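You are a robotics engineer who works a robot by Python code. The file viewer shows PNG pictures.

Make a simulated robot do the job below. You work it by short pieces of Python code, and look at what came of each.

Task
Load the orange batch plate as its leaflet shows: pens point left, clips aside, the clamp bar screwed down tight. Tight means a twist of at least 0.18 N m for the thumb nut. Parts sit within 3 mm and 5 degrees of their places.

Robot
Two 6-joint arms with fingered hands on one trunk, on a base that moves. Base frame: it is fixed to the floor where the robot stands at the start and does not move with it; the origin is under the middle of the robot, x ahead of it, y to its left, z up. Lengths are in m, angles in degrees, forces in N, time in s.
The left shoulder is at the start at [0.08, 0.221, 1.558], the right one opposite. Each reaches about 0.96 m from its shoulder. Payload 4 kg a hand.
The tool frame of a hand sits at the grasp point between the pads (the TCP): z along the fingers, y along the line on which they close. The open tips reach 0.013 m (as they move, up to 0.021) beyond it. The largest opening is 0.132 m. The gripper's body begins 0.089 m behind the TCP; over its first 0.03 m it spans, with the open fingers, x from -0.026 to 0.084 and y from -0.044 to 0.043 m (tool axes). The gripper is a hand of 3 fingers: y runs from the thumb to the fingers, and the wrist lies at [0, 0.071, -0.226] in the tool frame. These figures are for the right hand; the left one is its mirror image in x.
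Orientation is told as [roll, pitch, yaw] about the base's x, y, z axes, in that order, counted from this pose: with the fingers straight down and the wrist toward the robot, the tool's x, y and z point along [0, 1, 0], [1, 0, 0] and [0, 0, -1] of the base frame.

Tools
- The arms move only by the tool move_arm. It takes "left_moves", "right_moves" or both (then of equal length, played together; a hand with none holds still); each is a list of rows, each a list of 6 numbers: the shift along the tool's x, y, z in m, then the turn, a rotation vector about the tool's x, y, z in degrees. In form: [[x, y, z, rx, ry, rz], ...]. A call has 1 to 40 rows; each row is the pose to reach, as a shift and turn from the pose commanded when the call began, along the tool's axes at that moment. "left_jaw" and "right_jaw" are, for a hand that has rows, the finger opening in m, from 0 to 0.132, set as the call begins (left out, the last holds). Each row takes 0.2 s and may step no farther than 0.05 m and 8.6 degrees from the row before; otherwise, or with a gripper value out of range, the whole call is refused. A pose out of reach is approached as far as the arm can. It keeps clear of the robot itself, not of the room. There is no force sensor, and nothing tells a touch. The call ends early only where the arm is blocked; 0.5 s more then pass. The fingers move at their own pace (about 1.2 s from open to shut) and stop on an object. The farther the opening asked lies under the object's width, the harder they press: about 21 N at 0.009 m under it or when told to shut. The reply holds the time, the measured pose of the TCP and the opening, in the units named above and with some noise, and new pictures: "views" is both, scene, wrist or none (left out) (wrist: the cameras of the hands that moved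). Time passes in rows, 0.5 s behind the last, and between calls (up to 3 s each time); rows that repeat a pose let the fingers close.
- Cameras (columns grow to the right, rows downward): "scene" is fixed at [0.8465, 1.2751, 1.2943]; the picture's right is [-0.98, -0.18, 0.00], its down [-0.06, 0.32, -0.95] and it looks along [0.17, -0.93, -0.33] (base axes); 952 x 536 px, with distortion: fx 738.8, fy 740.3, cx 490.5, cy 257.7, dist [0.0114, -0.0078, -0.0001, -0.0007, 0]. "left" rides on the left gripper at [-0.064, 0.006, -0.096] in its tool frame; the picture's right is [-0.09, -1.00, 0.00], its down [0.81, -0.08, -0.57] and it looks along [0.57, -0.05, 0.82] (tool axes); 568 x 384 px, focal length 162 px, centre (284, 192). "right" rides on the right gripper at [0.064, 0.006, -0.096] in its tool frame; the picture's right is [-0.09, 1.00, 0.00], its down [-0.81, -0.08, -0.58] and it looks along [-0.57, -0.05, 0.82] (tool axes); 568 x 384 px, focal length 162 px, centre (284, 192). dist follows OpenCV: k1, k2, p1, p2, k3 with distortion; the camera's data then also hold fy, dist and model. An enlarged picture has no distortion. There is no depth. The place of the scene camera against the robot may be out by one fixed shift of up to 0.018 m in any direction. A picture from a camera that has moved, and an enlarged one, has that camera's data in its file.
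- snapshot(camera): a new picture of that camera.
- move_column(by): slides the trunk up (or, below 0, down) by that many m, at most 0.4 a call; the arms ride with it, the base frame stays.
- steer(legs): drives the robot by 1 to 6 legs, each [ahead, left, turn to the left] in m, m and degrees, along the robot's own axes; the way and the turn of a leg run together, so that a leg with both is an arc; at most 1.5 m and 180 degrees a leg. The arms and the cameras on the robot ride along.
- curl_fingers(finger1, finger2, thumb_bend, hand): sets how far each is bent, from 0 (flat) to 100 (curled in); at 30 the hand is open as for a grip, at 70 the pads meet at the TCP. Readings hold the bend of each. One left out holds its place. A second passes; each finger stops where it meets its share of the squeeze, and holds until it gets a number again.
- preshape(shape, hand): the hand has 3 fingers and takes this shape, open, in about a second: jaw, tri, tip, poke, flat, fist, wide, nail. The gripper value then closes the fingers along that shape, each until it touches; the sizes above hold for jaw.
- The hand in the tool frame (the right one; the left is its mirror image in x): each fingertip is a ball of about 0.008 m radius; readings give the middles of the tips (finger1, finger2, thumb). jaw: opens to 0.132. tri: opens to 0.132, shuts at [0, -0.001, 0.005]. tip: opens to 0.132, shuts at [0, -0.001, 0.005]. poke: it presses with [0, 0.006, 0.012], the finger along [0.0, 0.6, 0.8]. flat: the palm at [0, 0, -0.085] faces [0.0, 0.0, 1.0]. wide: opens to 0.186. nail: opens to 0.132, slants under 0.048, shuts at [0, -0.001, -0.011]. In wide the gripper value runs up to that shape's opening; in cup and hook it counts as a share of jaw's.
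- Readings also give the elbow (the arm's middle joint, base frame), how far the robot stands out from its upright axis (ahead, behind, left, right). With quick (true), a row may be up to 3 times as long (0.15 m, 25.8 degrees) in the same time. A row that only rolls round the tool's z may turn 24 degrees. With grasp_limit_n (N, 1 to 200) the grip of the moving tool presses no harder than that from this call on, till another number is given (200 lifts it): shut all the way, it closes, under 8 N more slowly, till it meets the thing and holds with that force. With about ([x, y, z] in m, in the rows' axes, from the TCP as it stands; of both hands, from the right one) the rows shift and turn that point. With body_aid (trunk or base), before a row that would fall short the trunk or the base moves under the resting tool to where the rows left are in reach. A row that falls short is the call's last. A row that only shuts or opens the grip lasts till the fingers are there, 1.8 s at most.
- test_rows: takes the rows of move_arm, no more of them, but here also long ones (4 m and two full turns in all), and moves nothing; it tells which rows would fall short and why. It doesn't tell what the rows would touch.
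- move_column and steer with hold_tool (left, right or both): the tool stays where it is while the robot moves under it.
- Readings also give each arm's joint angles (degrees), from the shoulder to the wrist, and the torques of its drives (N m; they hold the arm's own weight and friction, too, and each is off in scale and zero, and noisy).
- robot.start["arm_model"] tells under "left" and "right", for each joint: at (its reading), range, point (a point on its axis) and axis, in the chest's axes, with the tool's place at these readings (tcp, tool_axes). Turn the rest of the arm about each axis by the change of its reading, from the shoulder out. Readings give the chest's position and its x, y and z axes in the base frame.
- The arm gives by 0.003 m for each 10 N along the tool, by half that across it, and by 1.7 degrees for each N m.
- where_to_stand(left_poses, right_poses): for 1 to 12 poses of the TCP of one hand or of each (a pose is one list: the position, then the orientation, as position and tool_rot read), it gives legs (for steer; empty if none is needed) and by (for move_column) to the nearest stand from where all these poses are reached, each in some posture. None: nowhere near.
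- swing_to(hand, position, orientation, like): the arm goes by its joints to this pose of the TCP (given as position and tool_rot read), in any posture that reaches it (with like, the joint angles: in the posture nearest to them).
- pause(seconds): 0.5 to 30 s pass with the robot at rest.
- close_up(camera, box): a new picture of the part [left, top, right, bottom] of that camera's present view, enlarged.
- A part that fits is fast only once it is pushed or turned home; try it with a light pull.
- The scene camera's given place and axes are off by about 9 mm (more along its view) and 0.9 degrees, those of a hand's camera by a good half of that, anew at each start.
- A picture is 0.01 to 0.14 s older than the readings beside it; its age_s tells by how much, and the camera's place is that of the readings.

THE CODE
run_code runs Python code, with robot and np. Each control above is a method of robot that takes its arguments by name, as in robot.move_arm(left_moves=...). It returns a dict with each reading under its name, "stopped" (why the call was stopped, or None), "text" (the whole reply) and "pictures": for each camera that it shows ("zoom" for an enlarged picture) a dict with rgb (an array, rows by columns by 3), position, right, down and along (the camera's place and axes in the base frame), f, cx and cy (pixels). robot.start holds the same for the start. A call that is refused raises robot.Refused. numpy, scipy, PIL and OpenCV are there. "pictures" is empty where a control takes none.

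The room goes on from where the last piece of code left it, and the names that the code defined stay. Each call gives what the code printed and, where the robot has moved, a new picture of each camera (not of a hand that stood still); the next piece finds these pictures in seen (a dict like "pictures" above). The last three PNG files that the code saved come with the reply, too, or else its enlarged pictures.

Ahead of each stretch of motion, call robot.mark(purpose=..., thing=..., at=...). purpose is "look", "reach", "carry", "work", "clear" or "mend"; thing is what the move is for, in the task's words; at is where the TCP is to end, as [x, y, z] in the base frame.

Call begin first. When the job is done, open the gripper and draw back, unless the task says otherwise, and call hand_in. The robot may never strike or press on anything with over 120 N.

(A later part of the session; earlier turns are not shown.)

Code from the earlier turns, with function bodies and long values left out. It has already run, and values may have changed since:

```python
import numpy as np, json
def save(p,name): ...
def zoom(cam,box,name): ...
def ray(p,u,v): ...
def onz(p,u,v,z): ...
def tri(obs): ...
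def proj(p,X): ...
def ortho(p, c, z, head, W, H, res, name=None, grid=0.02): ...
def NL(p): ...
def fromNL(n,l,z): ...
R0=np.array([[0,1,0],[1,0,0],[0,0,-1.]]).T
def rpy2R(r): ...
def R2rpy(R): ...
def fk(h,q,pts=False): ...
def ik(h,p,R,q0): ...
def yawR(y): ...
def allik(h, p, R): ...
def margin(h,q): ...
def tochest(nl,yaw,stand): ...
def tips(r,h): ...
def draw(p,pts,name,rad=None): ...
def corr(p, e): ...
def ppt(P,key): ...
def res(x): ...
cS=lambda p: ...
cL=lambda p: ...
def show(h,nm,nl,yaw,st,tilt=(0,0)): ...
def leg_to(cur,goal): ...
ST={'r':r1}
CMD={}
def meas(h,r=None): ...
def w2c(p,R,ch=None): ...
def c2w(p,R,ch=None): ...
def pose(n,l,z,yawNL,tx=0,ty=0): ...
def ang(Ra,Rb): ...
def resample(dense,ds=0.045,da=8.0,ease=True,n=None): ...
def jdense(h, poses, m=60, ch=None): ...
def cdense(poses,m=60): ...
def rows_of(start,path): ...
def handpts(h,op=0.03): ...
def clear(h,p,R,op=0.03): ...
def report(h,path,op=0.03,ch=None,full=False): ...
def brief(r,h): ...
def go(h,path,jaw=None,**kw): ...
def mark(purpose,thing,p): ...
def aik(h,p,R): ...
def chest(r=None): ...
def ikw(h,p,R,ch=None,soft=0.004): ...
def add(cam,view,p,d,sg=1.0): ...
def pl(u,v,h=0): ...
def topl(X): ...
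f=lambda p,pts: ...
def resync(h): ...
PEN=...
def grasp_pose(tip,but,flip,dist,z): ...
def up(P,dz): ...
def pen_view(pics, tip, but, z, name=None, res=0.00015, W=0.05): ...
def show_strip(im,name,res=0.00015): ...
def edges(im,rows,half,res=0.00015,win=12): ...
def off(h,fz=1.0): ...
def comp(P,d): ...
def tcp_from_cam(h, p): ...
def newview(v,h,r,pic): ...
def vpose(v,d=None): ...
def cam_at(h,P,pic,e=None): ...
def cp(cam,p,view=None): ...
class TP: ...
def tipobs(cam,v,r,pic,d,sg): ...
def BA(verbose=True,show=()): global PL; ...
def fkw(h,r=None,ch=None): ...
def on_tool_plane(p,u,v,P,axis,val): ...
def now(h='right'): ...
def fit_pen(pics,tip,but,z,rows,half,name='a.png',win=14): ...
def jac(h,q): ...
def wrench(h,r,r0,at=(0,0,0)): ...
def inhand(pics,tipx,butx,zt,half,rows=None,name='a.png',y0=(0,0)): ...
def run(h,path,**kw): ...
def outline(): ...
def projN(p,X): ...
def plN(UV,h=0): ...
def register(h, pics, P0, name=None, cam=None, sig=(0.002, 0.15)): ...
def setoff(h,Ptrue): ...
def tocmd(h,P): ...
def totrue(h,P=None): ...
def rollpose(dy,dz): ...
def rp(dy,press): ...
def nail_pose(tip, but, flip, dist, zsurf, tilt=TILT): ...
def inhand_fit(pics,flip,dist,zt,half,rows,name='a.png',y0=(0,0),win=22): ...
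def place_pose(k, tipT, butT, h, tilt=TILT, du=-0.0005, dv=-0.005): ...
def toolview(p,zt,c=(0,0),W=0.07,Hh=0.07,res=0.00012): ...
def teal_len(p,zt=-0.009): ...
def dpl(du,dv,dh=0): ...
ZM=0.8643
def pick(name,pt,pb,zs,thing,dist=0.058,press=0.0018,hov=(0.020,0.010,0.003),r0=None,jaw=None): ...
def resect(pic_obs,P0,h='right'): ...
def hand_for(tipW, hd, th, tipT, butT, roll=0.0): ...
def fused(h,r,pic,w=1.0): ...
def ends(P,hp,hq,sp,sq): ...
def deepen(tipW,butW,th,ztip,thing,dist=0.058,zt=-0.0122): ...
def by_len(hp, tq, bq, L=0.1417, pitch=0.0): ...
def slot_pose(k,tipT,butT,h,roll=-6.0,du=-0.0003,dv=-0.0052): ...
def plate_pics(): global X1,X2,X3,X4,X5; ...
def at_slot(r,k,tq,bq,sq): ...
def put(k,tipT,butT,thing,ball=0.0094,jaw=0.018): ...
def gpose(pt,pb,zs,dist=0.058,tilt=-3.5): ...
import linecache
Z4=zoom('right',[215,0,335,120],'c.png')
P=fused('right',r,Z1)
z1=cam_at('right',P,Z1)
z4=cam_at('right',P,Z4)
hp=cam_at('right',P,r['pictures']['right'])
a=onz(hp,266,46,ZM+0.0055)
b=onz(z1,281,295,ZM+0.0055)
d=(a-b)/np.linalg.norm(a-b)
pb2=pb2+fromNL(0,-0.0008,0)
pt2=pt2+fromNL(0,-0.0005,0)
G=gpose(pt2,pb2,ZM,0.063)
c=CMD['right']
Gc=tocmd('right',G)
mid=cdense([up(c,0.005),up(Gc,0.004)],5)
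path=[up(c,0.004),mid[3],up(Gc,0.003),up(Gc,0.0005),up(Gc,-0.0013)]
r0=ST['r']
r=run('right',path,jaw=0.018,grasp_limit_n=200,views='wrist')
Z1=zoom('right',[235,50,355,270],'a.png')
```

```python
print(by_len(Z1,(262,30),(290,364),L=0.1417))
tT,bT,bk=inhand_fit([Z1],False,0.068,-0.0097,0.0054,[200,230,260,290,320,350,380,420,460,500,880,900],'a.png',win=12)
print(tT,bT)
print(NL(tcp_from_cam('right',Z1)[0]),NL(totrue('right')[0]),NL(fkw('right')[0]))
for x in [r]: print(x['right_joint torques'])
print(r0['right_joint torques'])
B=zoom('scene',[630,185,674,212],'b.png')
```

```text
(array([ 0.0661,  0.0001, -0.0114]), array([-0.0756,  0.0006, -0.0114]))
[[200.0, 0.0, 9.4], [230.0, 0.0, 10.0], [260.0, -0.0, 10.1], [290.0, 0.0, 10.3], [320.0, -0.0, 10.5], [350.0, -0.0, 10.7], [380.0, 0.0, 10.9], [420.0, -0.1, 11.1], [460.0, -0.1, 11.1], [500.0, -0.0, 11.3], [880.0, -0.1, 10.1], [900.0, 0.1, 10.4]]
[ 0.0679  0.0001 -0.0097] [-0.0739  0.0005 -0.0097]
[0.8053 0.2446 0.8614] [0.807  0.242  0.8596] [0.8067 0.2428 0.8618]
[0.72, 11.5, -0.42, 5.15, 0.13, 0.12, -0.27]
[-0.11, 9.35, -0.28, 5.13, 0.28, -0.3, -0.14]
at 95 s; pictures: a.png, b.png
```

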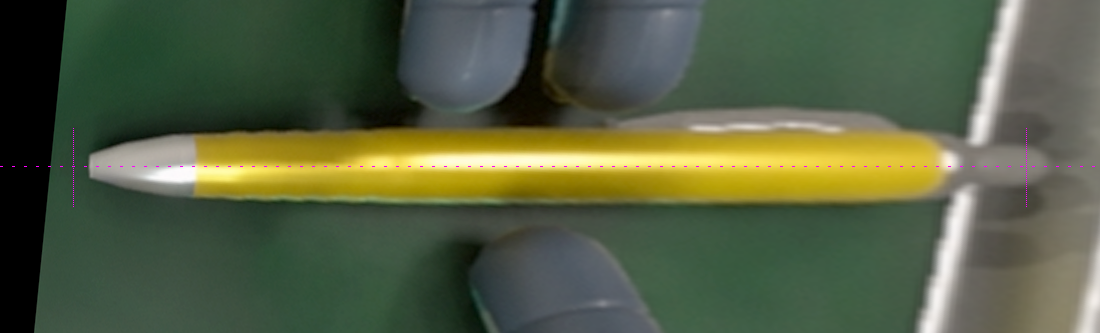

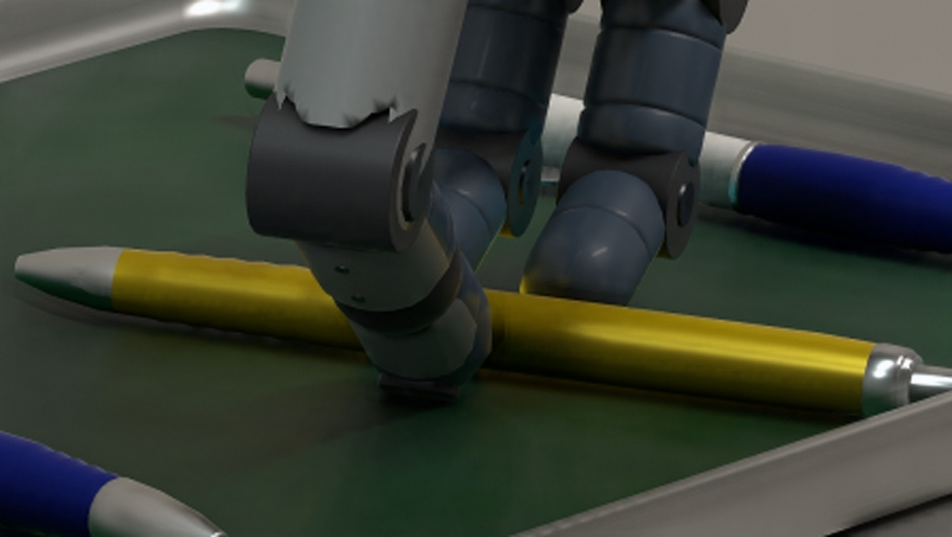

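```python
c=CMD['right'];c2=(c[0]+c[1]@np.array([0.0032,0.0003,0])-[0,0,0.0003],c[1])
r=go('right',[c2])
r=go('right',[c2],jaw=0.0,grasp_limit_n=2,views='wrist');print(r['right_fingertips'],r['right_bend'],'F',wrench('right',r,r0)[0])
Z1=zoom('right',[235,50,355,270],'b.png');B=zoom('scene',[630,185,674,212],'c.png')
tT,bT,bk=inhand_fit([Z1],False,0.0625,-0.0097,0.0054,[200,230,260,290,320,350,380,880,900],'a.png',win=12)
print(tT,bT)
```

```text
t 95.7 stopped None right [0.8099 0.2418 0.8629] rot [0.2, -3.3, -108.9] w 0.0176 q [4.3, 11.3, 0.0, 67.0, 33.9, -93.3, 65.2] trunk 0.029
   err tool [-0.8 -0.1 -4.4] [ 0.01  0.27 -0.11]
t 96.9 stopped None right [0.81   0.2439 0.8609] rot [0.3, -3.3, -108.9] w 0.0105 q [4.3, 11.4, 0.0, 66.8, 33.8, -92.9, 65.1] trunk 0.029
   err tool [-0.1 -2.2 -2.5] [ 0.01  0.37 -0.11]
[[0.0117, 0.0128, -0.0112], [-0.0112, 0.0123, -0.0104], [0.0001, -0.0132, -0.0136]] [73.0, 73.0, 54.0] F [-0.4 -2.7 -0.4]
[[200.0, 0.0, 9.7], [230.0, -0.0, 10.1], [260.0, -0.0, 10.1], [290.0, -0.0, 10.3], [320.0, -0.0, 10.4], [350.0, 0.0, 10.6], [380.0, -0.0, 10.9], [880.0, 0.5, 11.7], [900.0, 0.0, 10.3]]
[ 0.0625 -0.001  -0.0097] [-0.0795 -0.0006 -0.0097]
at 97 s; pictures: scene, right, b.png, c.png, a.png
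```

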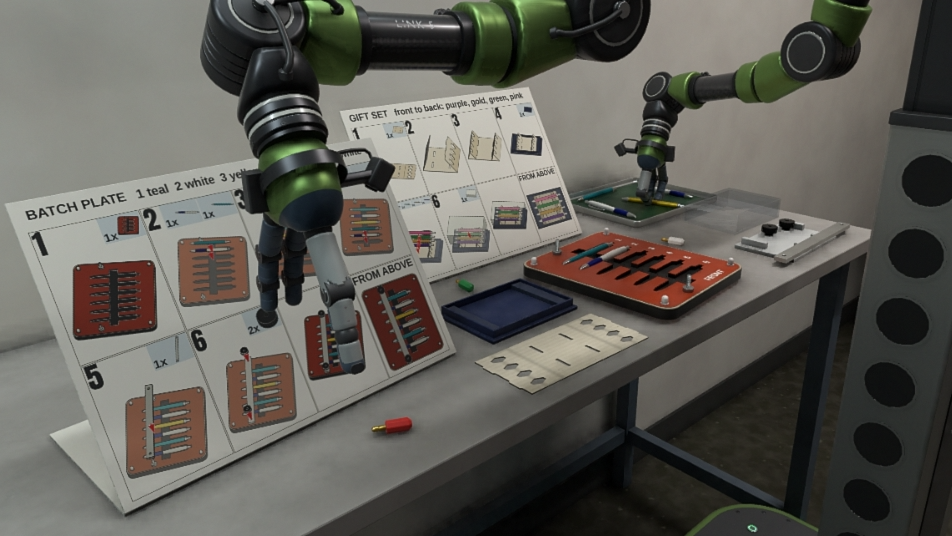

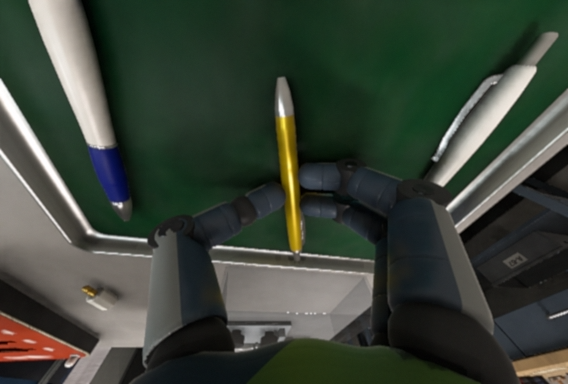

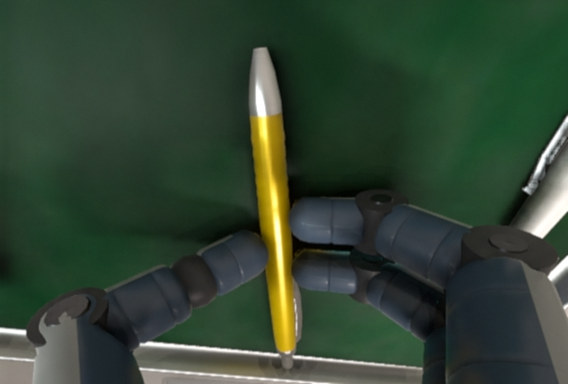

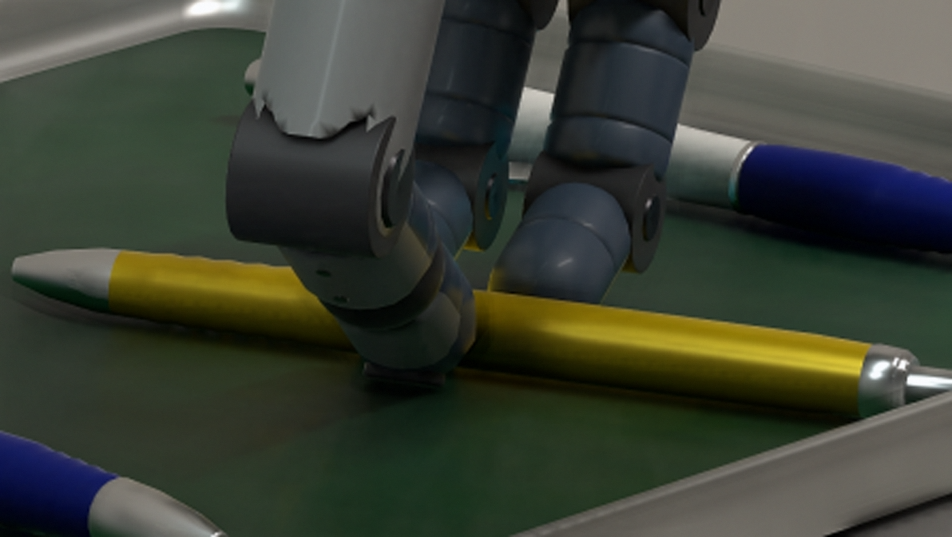

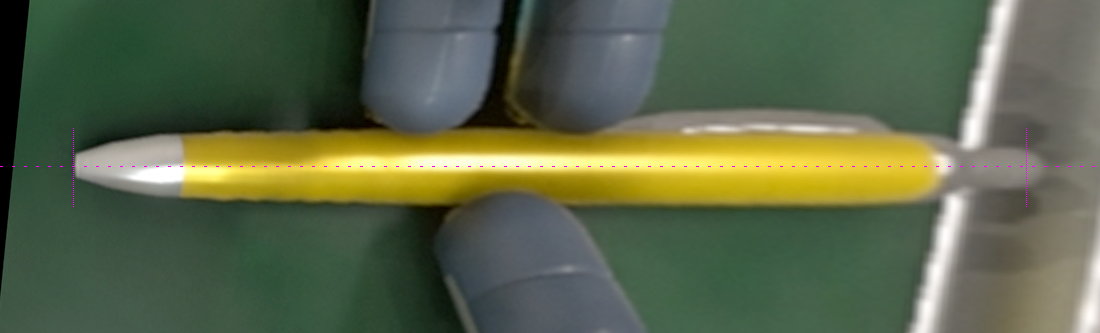

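```python
P=fused('right',r,Z1);print(NL(P[0]),NL(totrue('right')[0]))
tipT=np.array([0.0626,-0.001,-0.0097]);butT=np.array([-0.0794,-0.0006,-0.0097])
tW=P[0]+P[1]@tipT;bW=P[0]+P[1]@butT;print(NL(tW),NL(bW))
d=(tW-bW);d[2]=0;d/=np.linalg.norm(d);hd=np.degrees(np.arctan2(NL(d)[1],NL(d)[0]));print(hd)
D=(NL(tW)[0]-(0.7295+0.114*NL(d)[0]*0.991))/NL(d)[0]*1e3;print(D)
steps=[(-13,0.6,5.6),(-13,8.8,4.6),(10,9.8,4.4),(D,7.8,2.6)]
pp=[hand_for(np.r_[(tW-d*s/1e3)[:2],ZM+h/1e3],hd,th,tipT,butT,roll=-3.3) for s,th,h in steps]
print(NL(pp[-1][0]+pp[-1][1]@butT))
mark('carry','yellow pen',pp[-1][0]);r0=r
r=run('right',[tocmd('right',p_) for p_ in pp],views='wrist');print(r['right_fingertips'],r['right_bend'])
Z1=zoom('right',[235,50,355,270],'a.png');Z2=zoom('scene',[600,170,720,238],'b.png')
```

```text
[0.8097 0.2438 0.8603] [0.8102 0.2426 0.8593]
[0.8689 0.2642 0.8701] [0.7337 0.2209 0.8697]
17.7464200853155
33.39964522475346
[0.7031 0.2111 0.8862]
t 98.5 stopped None right [0.7761 0.2333 0.8672] rot [-7.6, -3.0, -108.4] w 0.0023 q [4.5, 10.7, 0.0, 68.5, 31.6, -99.9, 69.9] trunk 0.029
   err tool [-1.6 -1.2 -2. ] [ 0.08  0.27 -0.13]
[[0.0126, 0.0095, -0.0106], [-0.0123, 0.009, -0.0103], [0.0002, -0.0092, -0.0119]] [74.0, 74.0, 57.0]
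at 99 s; pictures: scene, right, a.png, b.png
```

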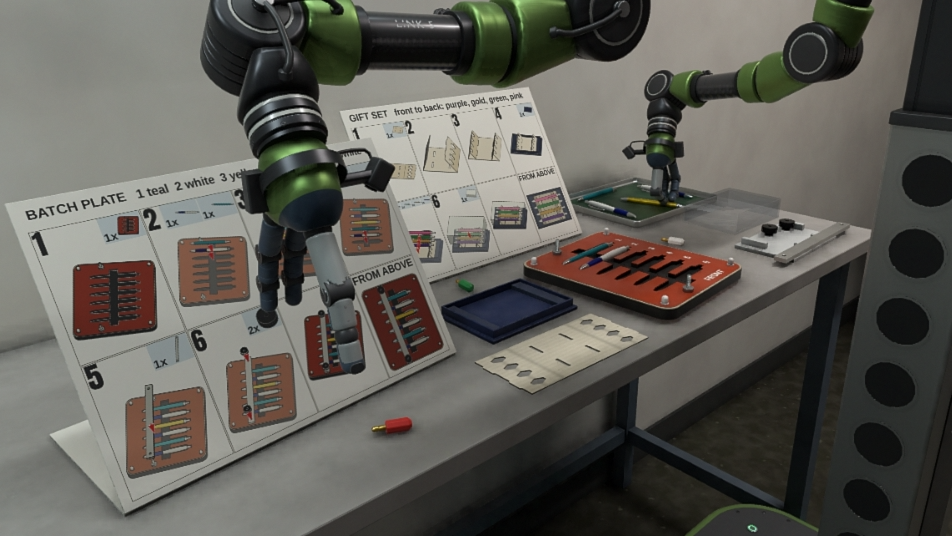

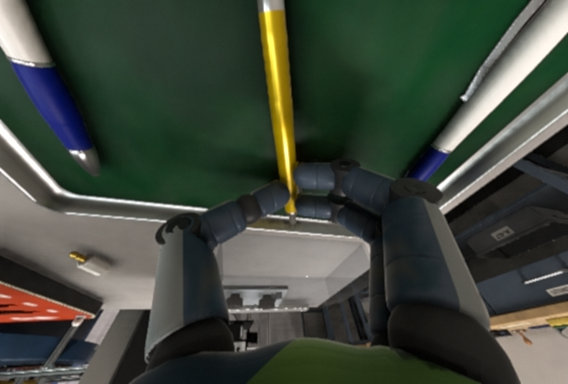

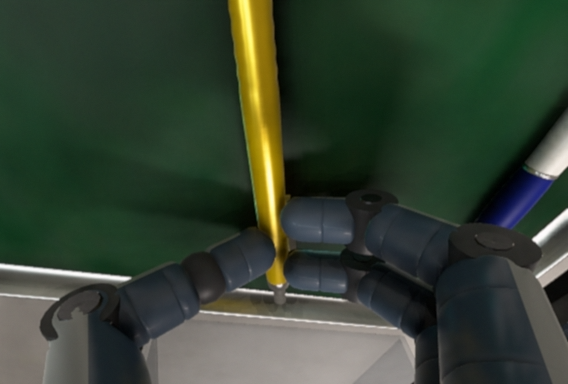

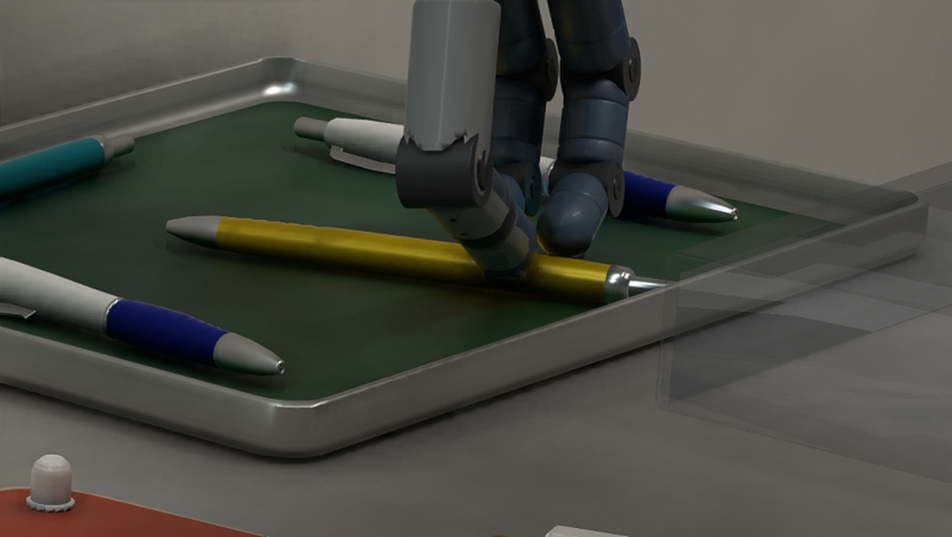

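```python
Z4=zoom('right',[215,0,335,120],'c.png')
P=fused('right',r,Z1);print(NL(P[0]),NL(totrue('right')[0]))
z1=cam_at('right',P,Z1);z4=cam_at('right',P,Z4);hp=cam_at('right',P,r['pictures']['right'])
a=onz(hp,272,12,ZM+0.0055);b=onz(z1,277,284,ZM+0.0055);d=(a-b)/np.linalg.norm(a-b)
pt2=a+d*0.0165;pb2=pt2-d*0.142
pt2,pb2,bk=fit_pen([z4,z1,hp],pt2,pb2,ZM+0.0055,[200,230,260,290,320,350,380,420,460,500,540,580],0.0054,'a.png',win=9)
print(NL(pt2),NL(pb2));print('scene tip',NL(onz(cp('scene',Z2),167,227,ZM+0.0062)))
TH=np.array([0,-0.0518,0.0036]);FV=np.array([0,0.0505,0.005])
def seesaw(tip,hd,zb,roll=-8.5,ahead=0.0015,back=0.0):
    # thumb ball centre 'ahead' beyond the tip, zb above the mat; fingers toward the button
    R=pose(0,0,0,hd-180,roll)[1];d=fromNL(np.cos(np.radians(hd)),np.sin(np.radians(hd)),0)
    return np.r_[(tip+d*(ahead-back))[:2],ZM+zb]-R@TH,R
d=NL(pt2-pb2);hd=np.degrees(np.arctan2(d[1],d[0]));print(hd)
H=seesaw(pt2,hd,0.024);print(NL(H[0]),'V height',(H[0]+H[1]@FV)[2]-ZM,ikw('right',*H))
c=CMD['right'];Hc=tocmd('right',H)
vias=[up(c,0.010),pose(0.785,0.237,0.905,-88,-4,-4),pose(0.808,0.243,0.912,-130,-6,-1),Hc]
path=[up(c,0.003),up(c,0.012)]+resample(jdense('right',vias),ease=False,da=8.3)
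report('right',path,0.085,full=True)
print(robot.test_rows(right_moves=rows_of(c,path))['text'])
```

```text
[0.7768 0.2337 0.8671] [0.7772 0.2334 0.8658]
[[200.0, -0.0, 9.4], [230.0, -0.0, 10.0], [260.0, -0.0, 10.3], [290.0, 0.0, 10.3], [320.0, 0.0, 10.6], [350.0, 0.1, 10.7], [380.0, 0.0, 11.0], [420.0, 0.0, 11.2], [460.0, -0.1, 11.1], [500.0, -0.1, 11.1], [540.0, 0.1, 11.4], [580.0, 0.1, 11.4]]
[0.8707 0.2667 0.8698] [0.7358 0.2228 0.8698]
scene tip [0.8671 0.2679 0.8705]
18.03981535639358
[0.8239 0.2515 0.8995] V height 0.03773628054985245 [ -2.5031   3.5387   0.      83.7812   9.842  -57.2412 161.2684]
[0.778 0.232 0.868] [ -8.  -3. -72.] [   5.   11.    0.   68.   32. -100.   70.]
[0.778 0.232 0.877] [ -8.  -3. -72.] [   5.   11.    0.   70.   32. -101.   71.]
[0.783 0.236 0.894] [ -5.  -3. -80.] [  5.   8.   0.  77.  34. -99.  77.]
[0.785 0.237 0.905] [ -4.  -4. -88.] [  5.   6.   0.  81.  35. -95.  85.]
[0.786 0.236 0.908] [ -4.  -5. -96.] [  5.   5.   0.  83.  35. -91.  92.]
[0.791 0.236 0.909] [  -3.   -6. -104.] [  5.   4.   0.  85.  34. -86.  99.]
[0.796 0.237 0.91 ] [  -2.   -7. -113.] [  4.   3.   0.  86.  33. -80. 106.]
[0.802 0.239 0.911] [  -1.   -6. -121.] [  3.   2.   0.  87.  31. -75. 113.]
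[0.808 0.243 0.912] [  -1.   -6. -129.] [  3.   2.   0.  87.  29. -71. 122.]
[0.811 0.246 0.911] [  -2.   -6. -137.] [  2.   2.   0.  87.  26. -67. 130.]
[0.815 0.248 0.908] [ -2.  -7. 215.] [  1.   2.   0.  86.  22. -63. 140.]
[0.819 0.249 0.904] [ -1.  -8. 206.] [ -1.   3.   0.  85.  16. -60. 150.]
[0.825 0.251 0.899] [ -0.  -9. 198.] [ -2.   4.   0.  83.  10. -57. 161.]
right 13 rows, joint margin 11.0 {'wall': 0.089, 'leaf2': 0.188, 'leaf1': 0.695, 'box': 0.045, 'nuts': 0.192, 'studs': 0.361}
every row is in reach
right fingertips at the last pose, as now bent (base frame): [[0.8, -0.297, 0.91], [0.808, -0.274, 0.911], [0.822, -0.291, 0.91]]
at 99 s; pictures: scene, c.png, a.png
```

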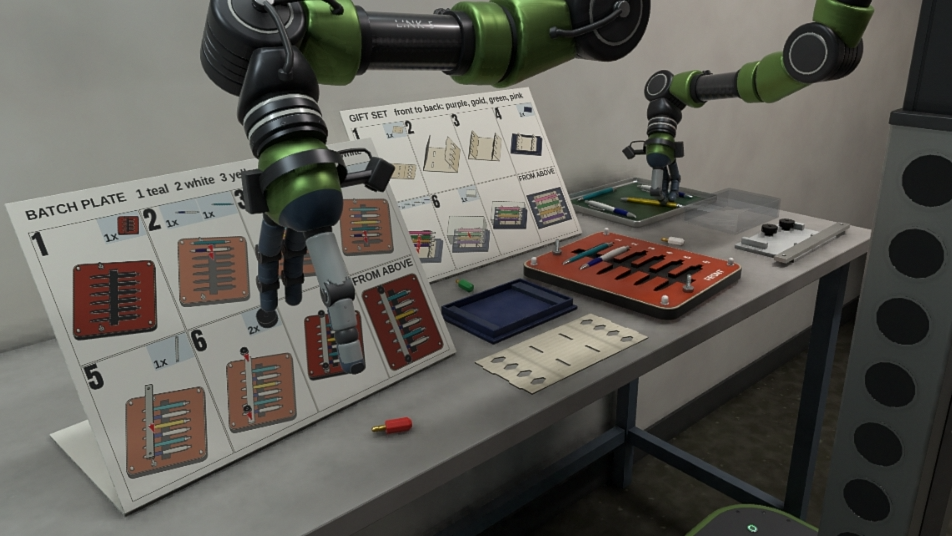

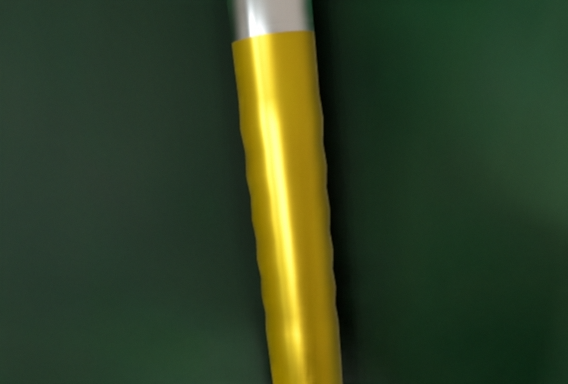

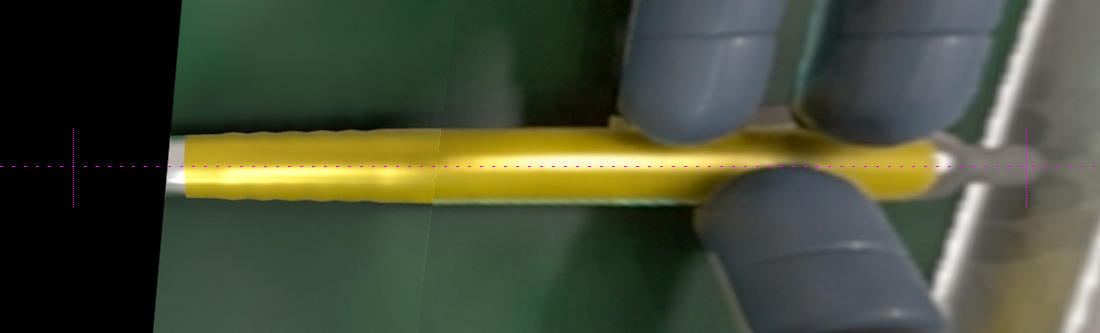

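```python
PEN['yellow']=(pt2,pb2)
vias=[up(c,0.020),pose(0.785,0.237,0.905,-84,-4,-5),pose(0.808,0.243,0.912,-130,-6,-1),Hc]
path=[up(c,0.006),up(c,0.020)]+resample(jdense('right',vias),ease=False,da=8.4)
mark('mend','yellow pen',seesaw(pt2,hd,0.011)[0])
r=run('right',path,jaw=0.085,grasp_limit_n=200,views='wrist');print(r['right_fingertips'])
Z1=zoom('right',[150,110,420,290],'a.png');Z2=zoom('scene',[600,165,720,233],'b.png')
```

```text
t 101.7 stopped None right [0.8243 0.2507 0.9014] rot [0.0, -8.5, 161.7] w 0.0844 q [-2.7, 3.4, 0.0, 84.4, 9.7, -57.4, 161.3] trunk 0.029
   err tool [-0.2  0.7 -2.6] [ 0.06  0.22 -0.18]
[[0.0117, 0.0501, 0.0048], [-0.0119, 0.0503, 0.0045], [0.0, -0.0512, 0.0043]]
at 102 s; pictures: scene, right, a.png, b.png
```

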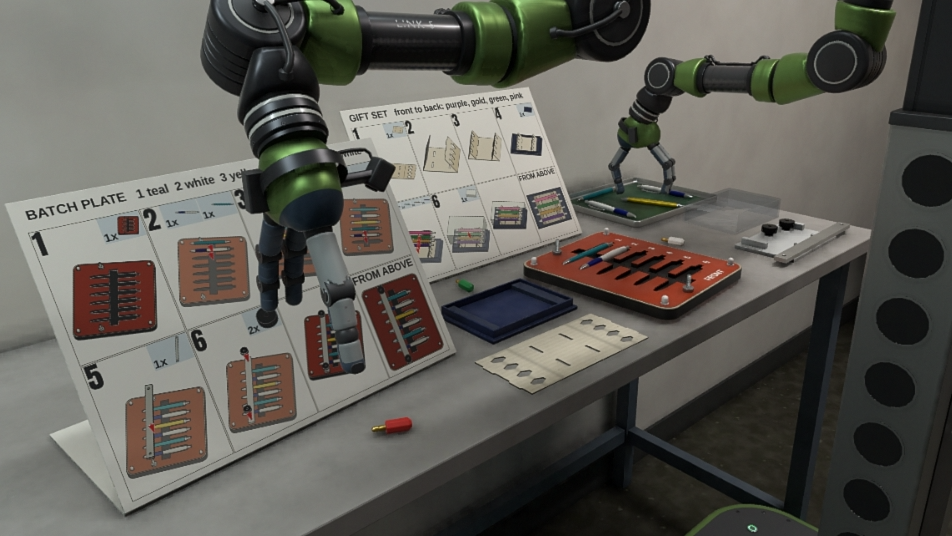

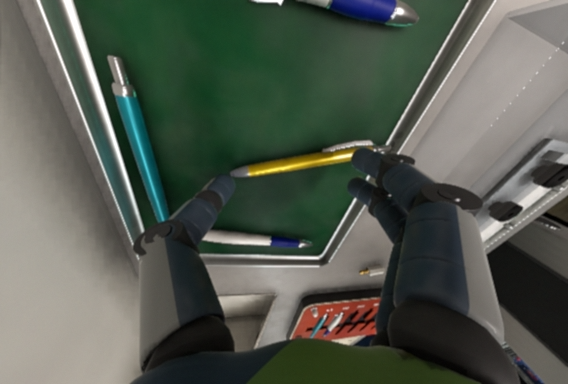

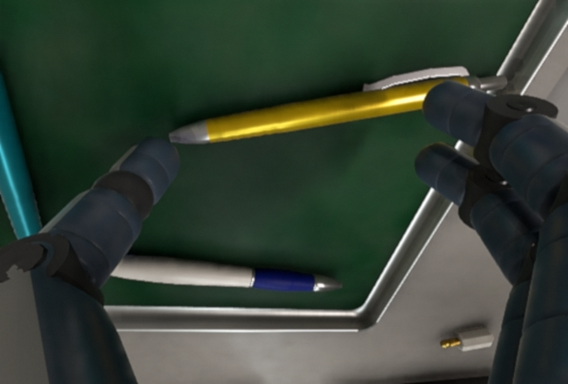

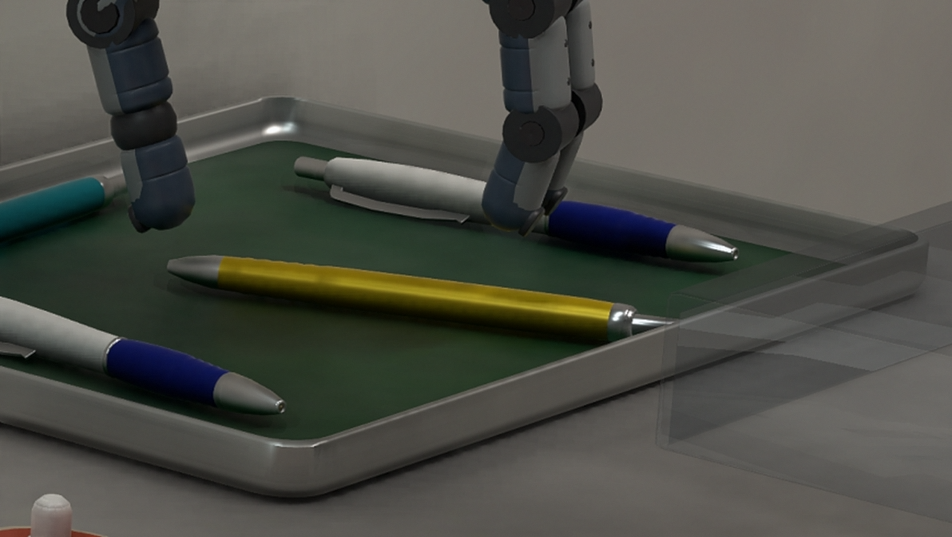

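```python
A=zoom('right',[200,150,280,204],'a.png');B=zoom('scene',[605,178,645,205],'b.png');C=zoom('right',[320,125,410,215],'c.png')
P=fused('right',r,Z1);print(NL(P[0]),NL(totrue('right')[0]))
T=[P[0]+P[1]@np.array(t) for t in r['right_fingertips']]
a=cam_at('right',P,A);b=cp('scene',B)
draw(a,T,'a.png',0.008);draw(b,T,'b.png',0.008);draw(cam_at('right',P,C),T,'c.png',0.008)
print(proj(a,T[2]),proj(b,T[2]))
```

```text
[0.8237 0.2515 0.9004] [0.8239 0.2515 0.8995]
[172.1907 253.8028] [399.9489 250.2267]
at 102 s; pictures: a.png, b.png, c.png
```

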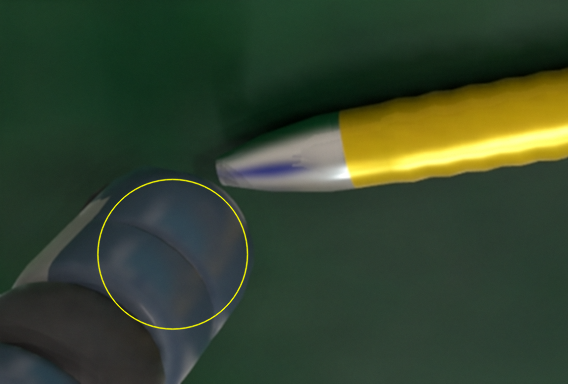

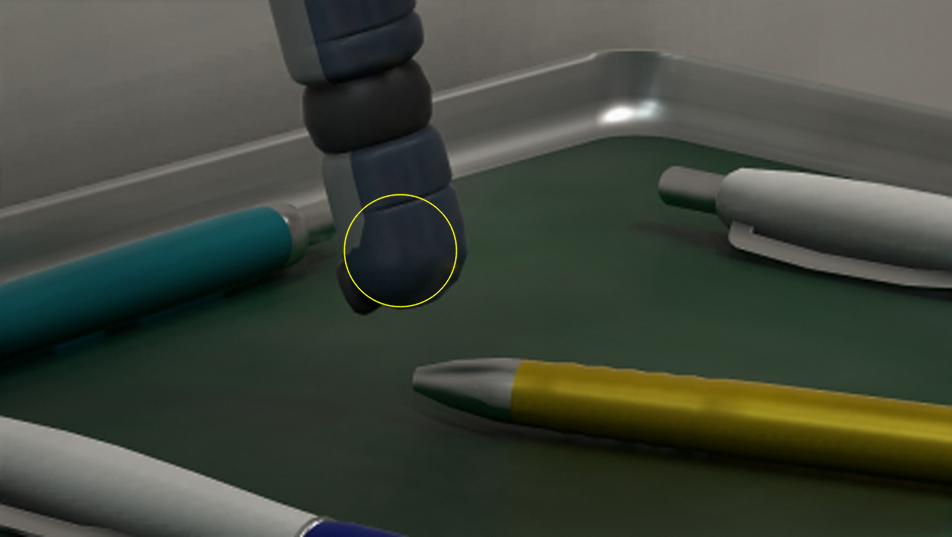

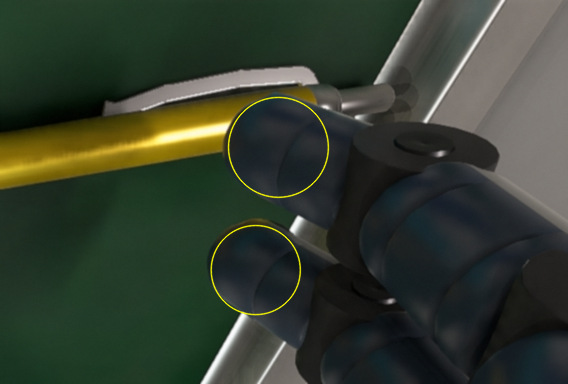

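```python
Xt,e=tri([(a,220,173),(b,417,378)]);print('tip',NL(Xt),e)
Xc,e=tri([(a,346,150),(b,515,390)]);print('junction',NL(Xc),e)
Xb,e=tri([(a,172,250),(b,405,248)]);print('thumb',NL(Xb),e,NL(T[2]),P[1].T@(Xb-P[0]))
z1=cam_at('right',P,Z1)
Xe,e=tri([(cam_at('right',P,C),312,100),(cp('scene',Z2),611,321)]);print('barrel end',NL(Xe),e)
for nm,p_,q in [('tip',a,(220,173)),('junc',a,(346,150)),('end',cam_at('right',P,C),(312,100)),('but',cam_at('right',P,C),(391,97))]: print(nm,NL(onz(p_,*q,ZM+0.0055)))
d=NL(Xc-Xe);print(np.degrees(np.arctan2(d[1],d[0])))
print('V',NL((T[0]+T[1])/2))
```

```text
tip [0.8681 0.2663 0.8705] [0.00048337997505667265, 0.00048337997505646193]
junction [0.8541 0.2614 0.8704] [9.930509809979113e-05, 9.930509809996738e-05]
thumb [0.8711 0.2663 0.8889] [0.0001438677121269154, 0.00014386771212682677] [0.8713 0.2671 0.8886] [ 0.0007 -0.0508  0.0041]
barrel end [0.7517 0.2241 0.8702] [0.0007178111369980343, 0.0007178111369980458]
tip [0.8686 0.267  0.8698]
junc [0.8542 0.2618 0.8698]
end [0.7506 0.2238 0.8698]
but [0.7328 0.2201 0.8698]
20.011433066434225
V [0.7759 0.236  0.9032]
at 102 s; pictures: none, as the robot has not moved
```

```python
pt2=fromNL(0.8684,0.2667,ZM+0.0055);pb2=pt2-fromNL(np.cos(np.radians(19.3)),np.sin(np.radians(19.3)),0)*0.142
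pt3,pb3,bk=fit_pen([z1],pt2,pb2,ZM+0.0055,[200,230,260,290,320,350,380,420,460,500,540,580],0.0054,'c.png',win=9)
d=NL(pt3-pb3);hd=np.degrees(np.arctan2(d[1],d[0]));print(hd,NL(pt3))
setoff('right',P);TH=P[1].T@(Xb-P[0])
tip=(pt2+pt3)/2
pp=[seesaw(tip,hd,zb) for zb in (0.019,0.015,0.0128,0.0108)]
mark('work','yellow pen',pp[-1][0]);r0=r
r=run('right',[tocmd('right',p_) for p_ in pp],views='wrist');print(r['right_fingertips'],wrench('right',r,r0)[0])
Z1=zoom('right',[150,110,420,290],'a.png');Z2=zoom('scene',[600,165,720,233],'b.png')
```

```text
[[200.0, -0.3, 10.9], [230.0, 0.3, 9.4], [260.0, 0.3, 9.5], [290.0, 0.4, 9.9], [320.0, 0.2, 9.9], [350.0, -0.0, 9.8], [380.0, -0.1, 10.3], [420.0, -0.1, 10.5], [460.0, 0.2, 9.1], [500.0, 0.1, 9.2], [540.0, 0.1, 9.2], [580.0, -0.0, 8.9]]
20.676672027527957 [0.8683 0.2667 0.8698]
t 103.5 stopped None right [0.8231 0.2511 0.8867] rot [0.0, -7.9, 164.1] w 0.0841 q [-2.2, 3.4, 0.0, 81.8, 12.0, -55.0, 157.3] trunk 0.029
   err tool [-1.9  0.4 -1.7] [ 0.71  0.21 -0.03]
[[0.0117, 0.0501, 0.0048], [-0.0119, 0.0503, 0.0045], [0.0, -0.0512, 0.0043]] [ 0.3  0.4 -3.5]
at 104 s; pictures: scene, right, c.png, a.png, b.png
```

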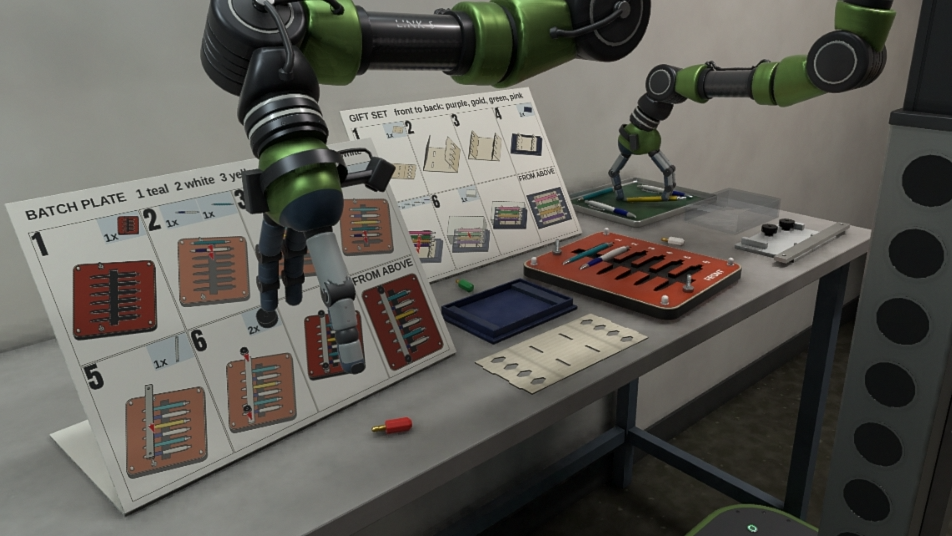

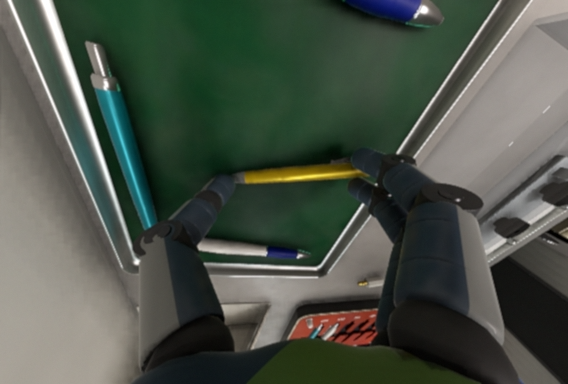

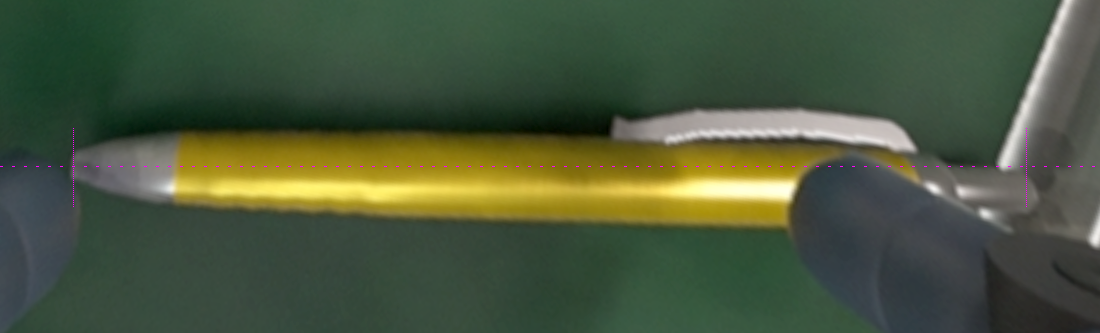

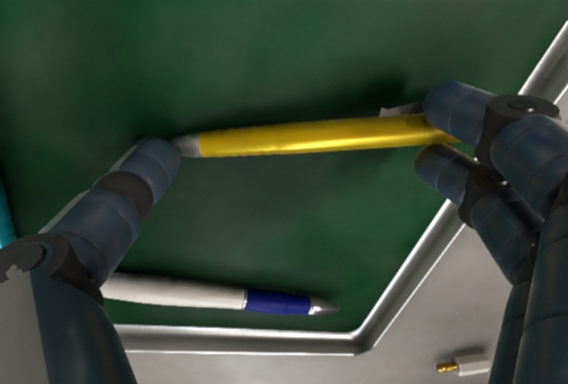

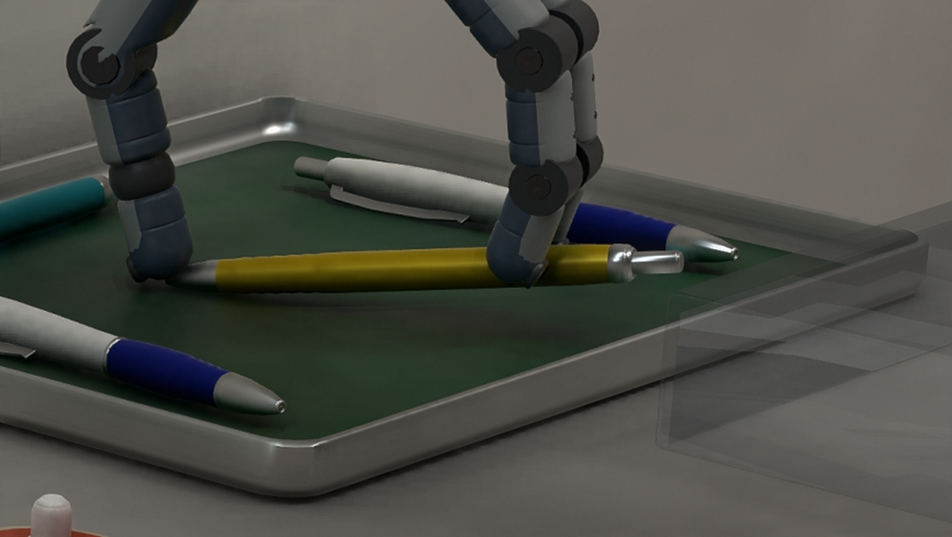

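```python
pp=[seesaw(tip,hd,0.0106,back=s) for s in (0.004,0.012,0.021,0.030,0.0355)]
mark('work','yellow pen',pp[-1][0])
r=run('right',[tocmd('right',p_) for p_ in pp],views='wrist');print(r['right_fingertips'],wrench('right',r,r0)[0])
Z1=zoom('right',[150,110,420,290],'a.png');Z2=zoom('scene',[600,165,720,233],'b.png')
```

```text
t 105.9 stopped None right [0.7904 0.2391 0.886 ] rot [-0.2, -8.2, 164.1] w 0.085 q [-0.4, -1.6, 0.0, 87.5, 13.0, -56.4, 155.4] trunk 0.029
   err tool [-2.3 -0.3 -1.3] [ 0.41  0.01 -0.03]
[[0.0117, 0.0501, 0.0048], [-0.0119, 0.0503, 0.0045], [0.0003, -0.0523, 0.0042]] [ 0.4 -1.6 -4. ]
at 106 s; pictures: scene, right, a.png, b.png
```

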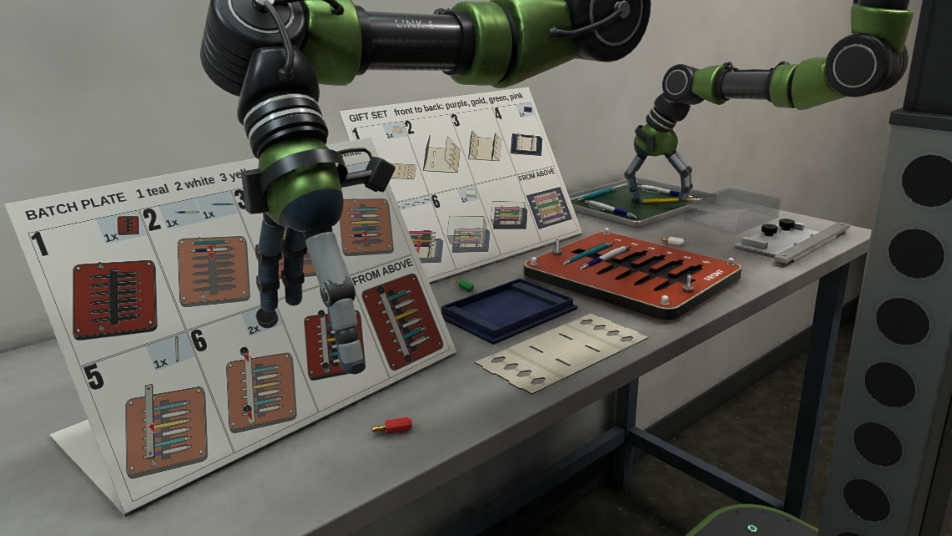

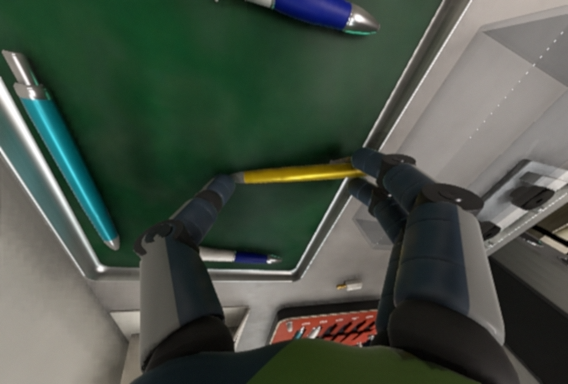

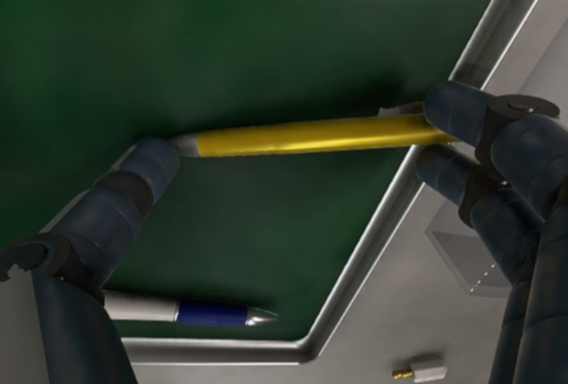

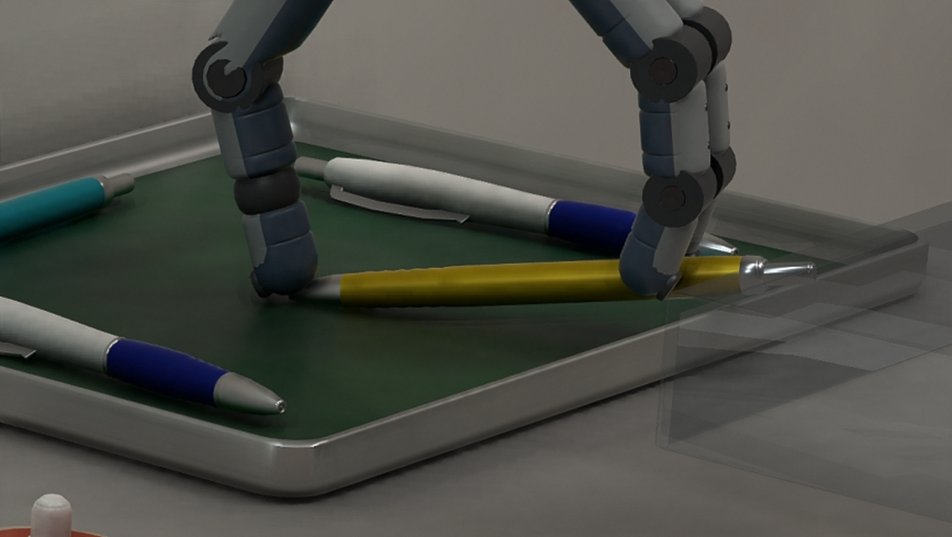

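```python
dW=fromNL(np.cos(np.radians(hd)),np.sin(np.radians(hd)),0);tipP=tip-dW*0.034
def deep_pose(tipW,hd,th,ztip,dist=0.060,zt=-0.013,roll=-5.0):
    return hand_for(np.r_[tipW[:2],ZM+ztip],hd,th,np.array([dist,-0.0008,zt]),np.array([dist-0.142,-0.0008,zt]),roll=roll)
Dp=deep_pose(tipP,hd,7.7,0.0024);print(NL(Dp[0]))
c=CMD['right'];Hc=tocmd('right',up(Dp,0.033))
vias=[up(c,0.018),pose(0.79,0.238,0.909,-135,-7,-2),pose(0.784,0.236,0.906,-95,-6,-6),Hc]
path=[up(c,0.002),up(c,0.0045),up(c,0.010),up(c,0.018)]+resample(jdense('right',vias),ease=False,da=8.4)
report('right',path,0.085)
mark('reach','yellow pen',Dp[0])
r=run('right',path,views='wrist')
Z1=zoom('right',[235,50,355,270],'a.png');Z2=zoom('scene',[615,165,735,233],'b.png')
```

```text
[0.78   0.2313 0.862 ]
right 15 rows, joint margin 10.4 {'wall': 0.089, 'leaf2': 0.193, 'leaf1': 0.705, 'box': 0.025, 'nuts': 0.172, 'studs': 0.362}
t 109.7 stopped None right [0.7796 0.2303 0.8956] rot [-7.6, -4.5, -105.5] w 0.0844 q [3.6, 9.7, 0.0, 74.6, 30.1, -104.6, 70.6] trunk 0.029
   err tool [-1.4 -0.2 -2.2] [0.28 0.22 0.19]
at 110 s; pictures: scene, right, a.png, b.png
```

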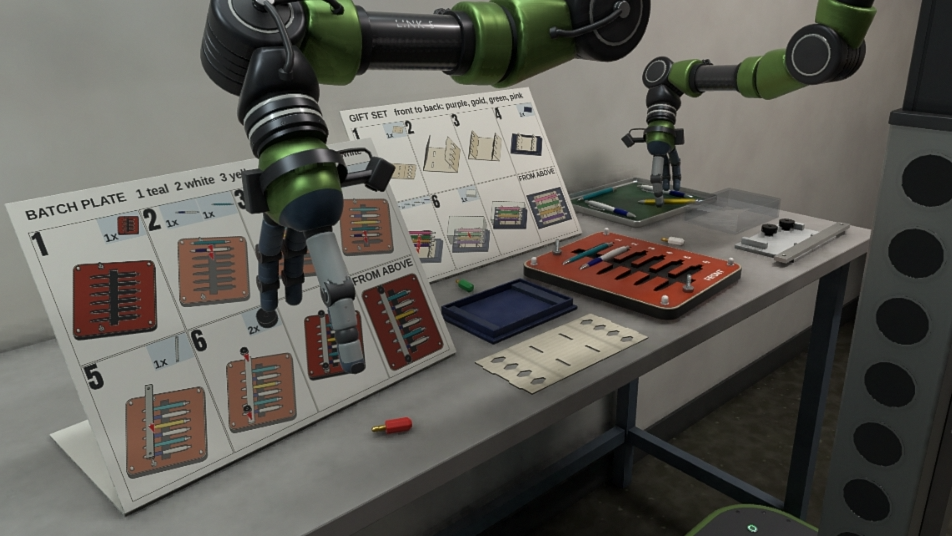

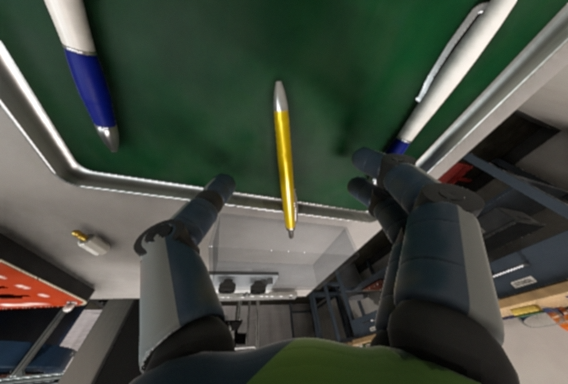

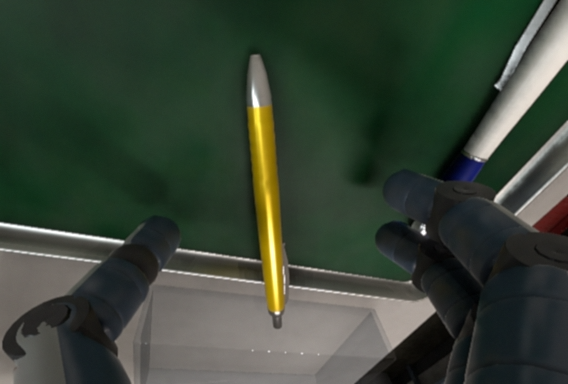

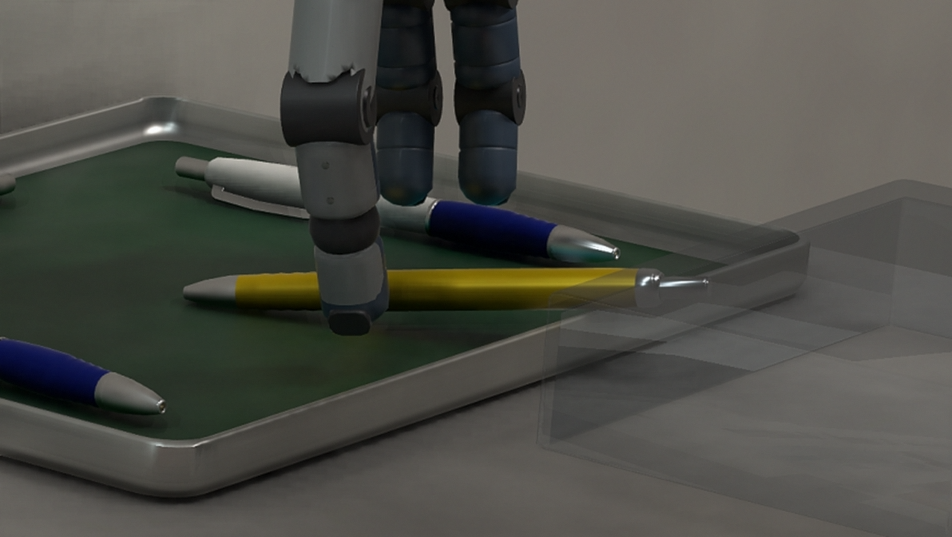

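```python
P=fused('right',r,Z1);print(NL(P[0]),NL(totrue('right')[0]))
E4=ends(P,Z1,[(255,54),(277,324),(260,107),(275,309)],Z2,[(184,292),(706,290),(237,291),(637,289)])
d=NL(E4[2]-E4[3]);print('hd',np.degrees(np.arctan2(d[1],d[0])),'th',np.degrees(np.arcsin(-d[2]/np.linalg.norm(d))))
# edge fit in a frame that is tilted with the pen
def tilt_fit(pics,P,tipW,hd,th,name='a.png',rows=(200,230,260,290,320,350,380,420,460,500,540,580,880,900),half=0.0054,win=10):
    Rp=hand_for(tipW,hd,th,np.array([0.,0,0]),np.array([-1.,0,0]))[1]   # pen frame: x to the tip, z down
    M=R0@Rp.T;Pl=(M@(P[0]-tipW),M@P[1]);cs=[cam_at('right',Pl,p) for p in pics]
    t,b,bk=fit_pen(cs,np.zeros(3),R0@np.array([-0.142,0,0]),0.0,list(rows),half,name,win=win)
    return tipW+M.T@t,tipW+M.T@b
z1=cam_at('right',P,Z1);t0=onz(z1,255,54,ZM+0.0027)
tW,bW=tilt_fit([Z1],P,t0,np.degrees(np.arctan2(d[1],d[0])),7.2);print(NL(tW),NL(bW))
```

```text
[0.7797 0.231  0.8945] [0.78   0.2313 0.895 ]
world [0.833  0.2525 0.867 ] above mat 2.7 tool [60.6 -3.1 19.4] miss 1.1
world [0.7005 0.2057 0.8851] above mat 20.8 tool [-81.   -5.6  19.9] miss 0.6
world [0.8182 0.2473 0.8694] above mat 5.1 tool [44.8 -3.3 19.1] miss 0.6
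world [0.7163 0.2122 0.8843] above mat 20.0 tool [-64.   -6.1  18.4] miss 1.6
len 0.14160168370644238
hd 18.992845531222788 th 7.8671157795495015
[[200.0, -0.0, 9.5], [230.0, -0.1, 10.2], [260.0, 0.0, 10.3], [290.0, -0.0, 10.4], [320.0, -0.1, 10.5], [350.0, -0.1, 10.8], [380.0, -0.1, 11.1], [420.0, -0.0, 11.3], [460.0, 0.0, 11.5], [500.0, 0.1, 11.4], [540.0, 0.1, 11.4], [580.0, 0.0, 11.5], [880.0, 0.3, 10.0], [900.0, -0.1, 9.8]]
[0.8333 0.2529 0.867 ] [0.7006 0.2058 0.8848]
at 110 s; pictures: a.png
```

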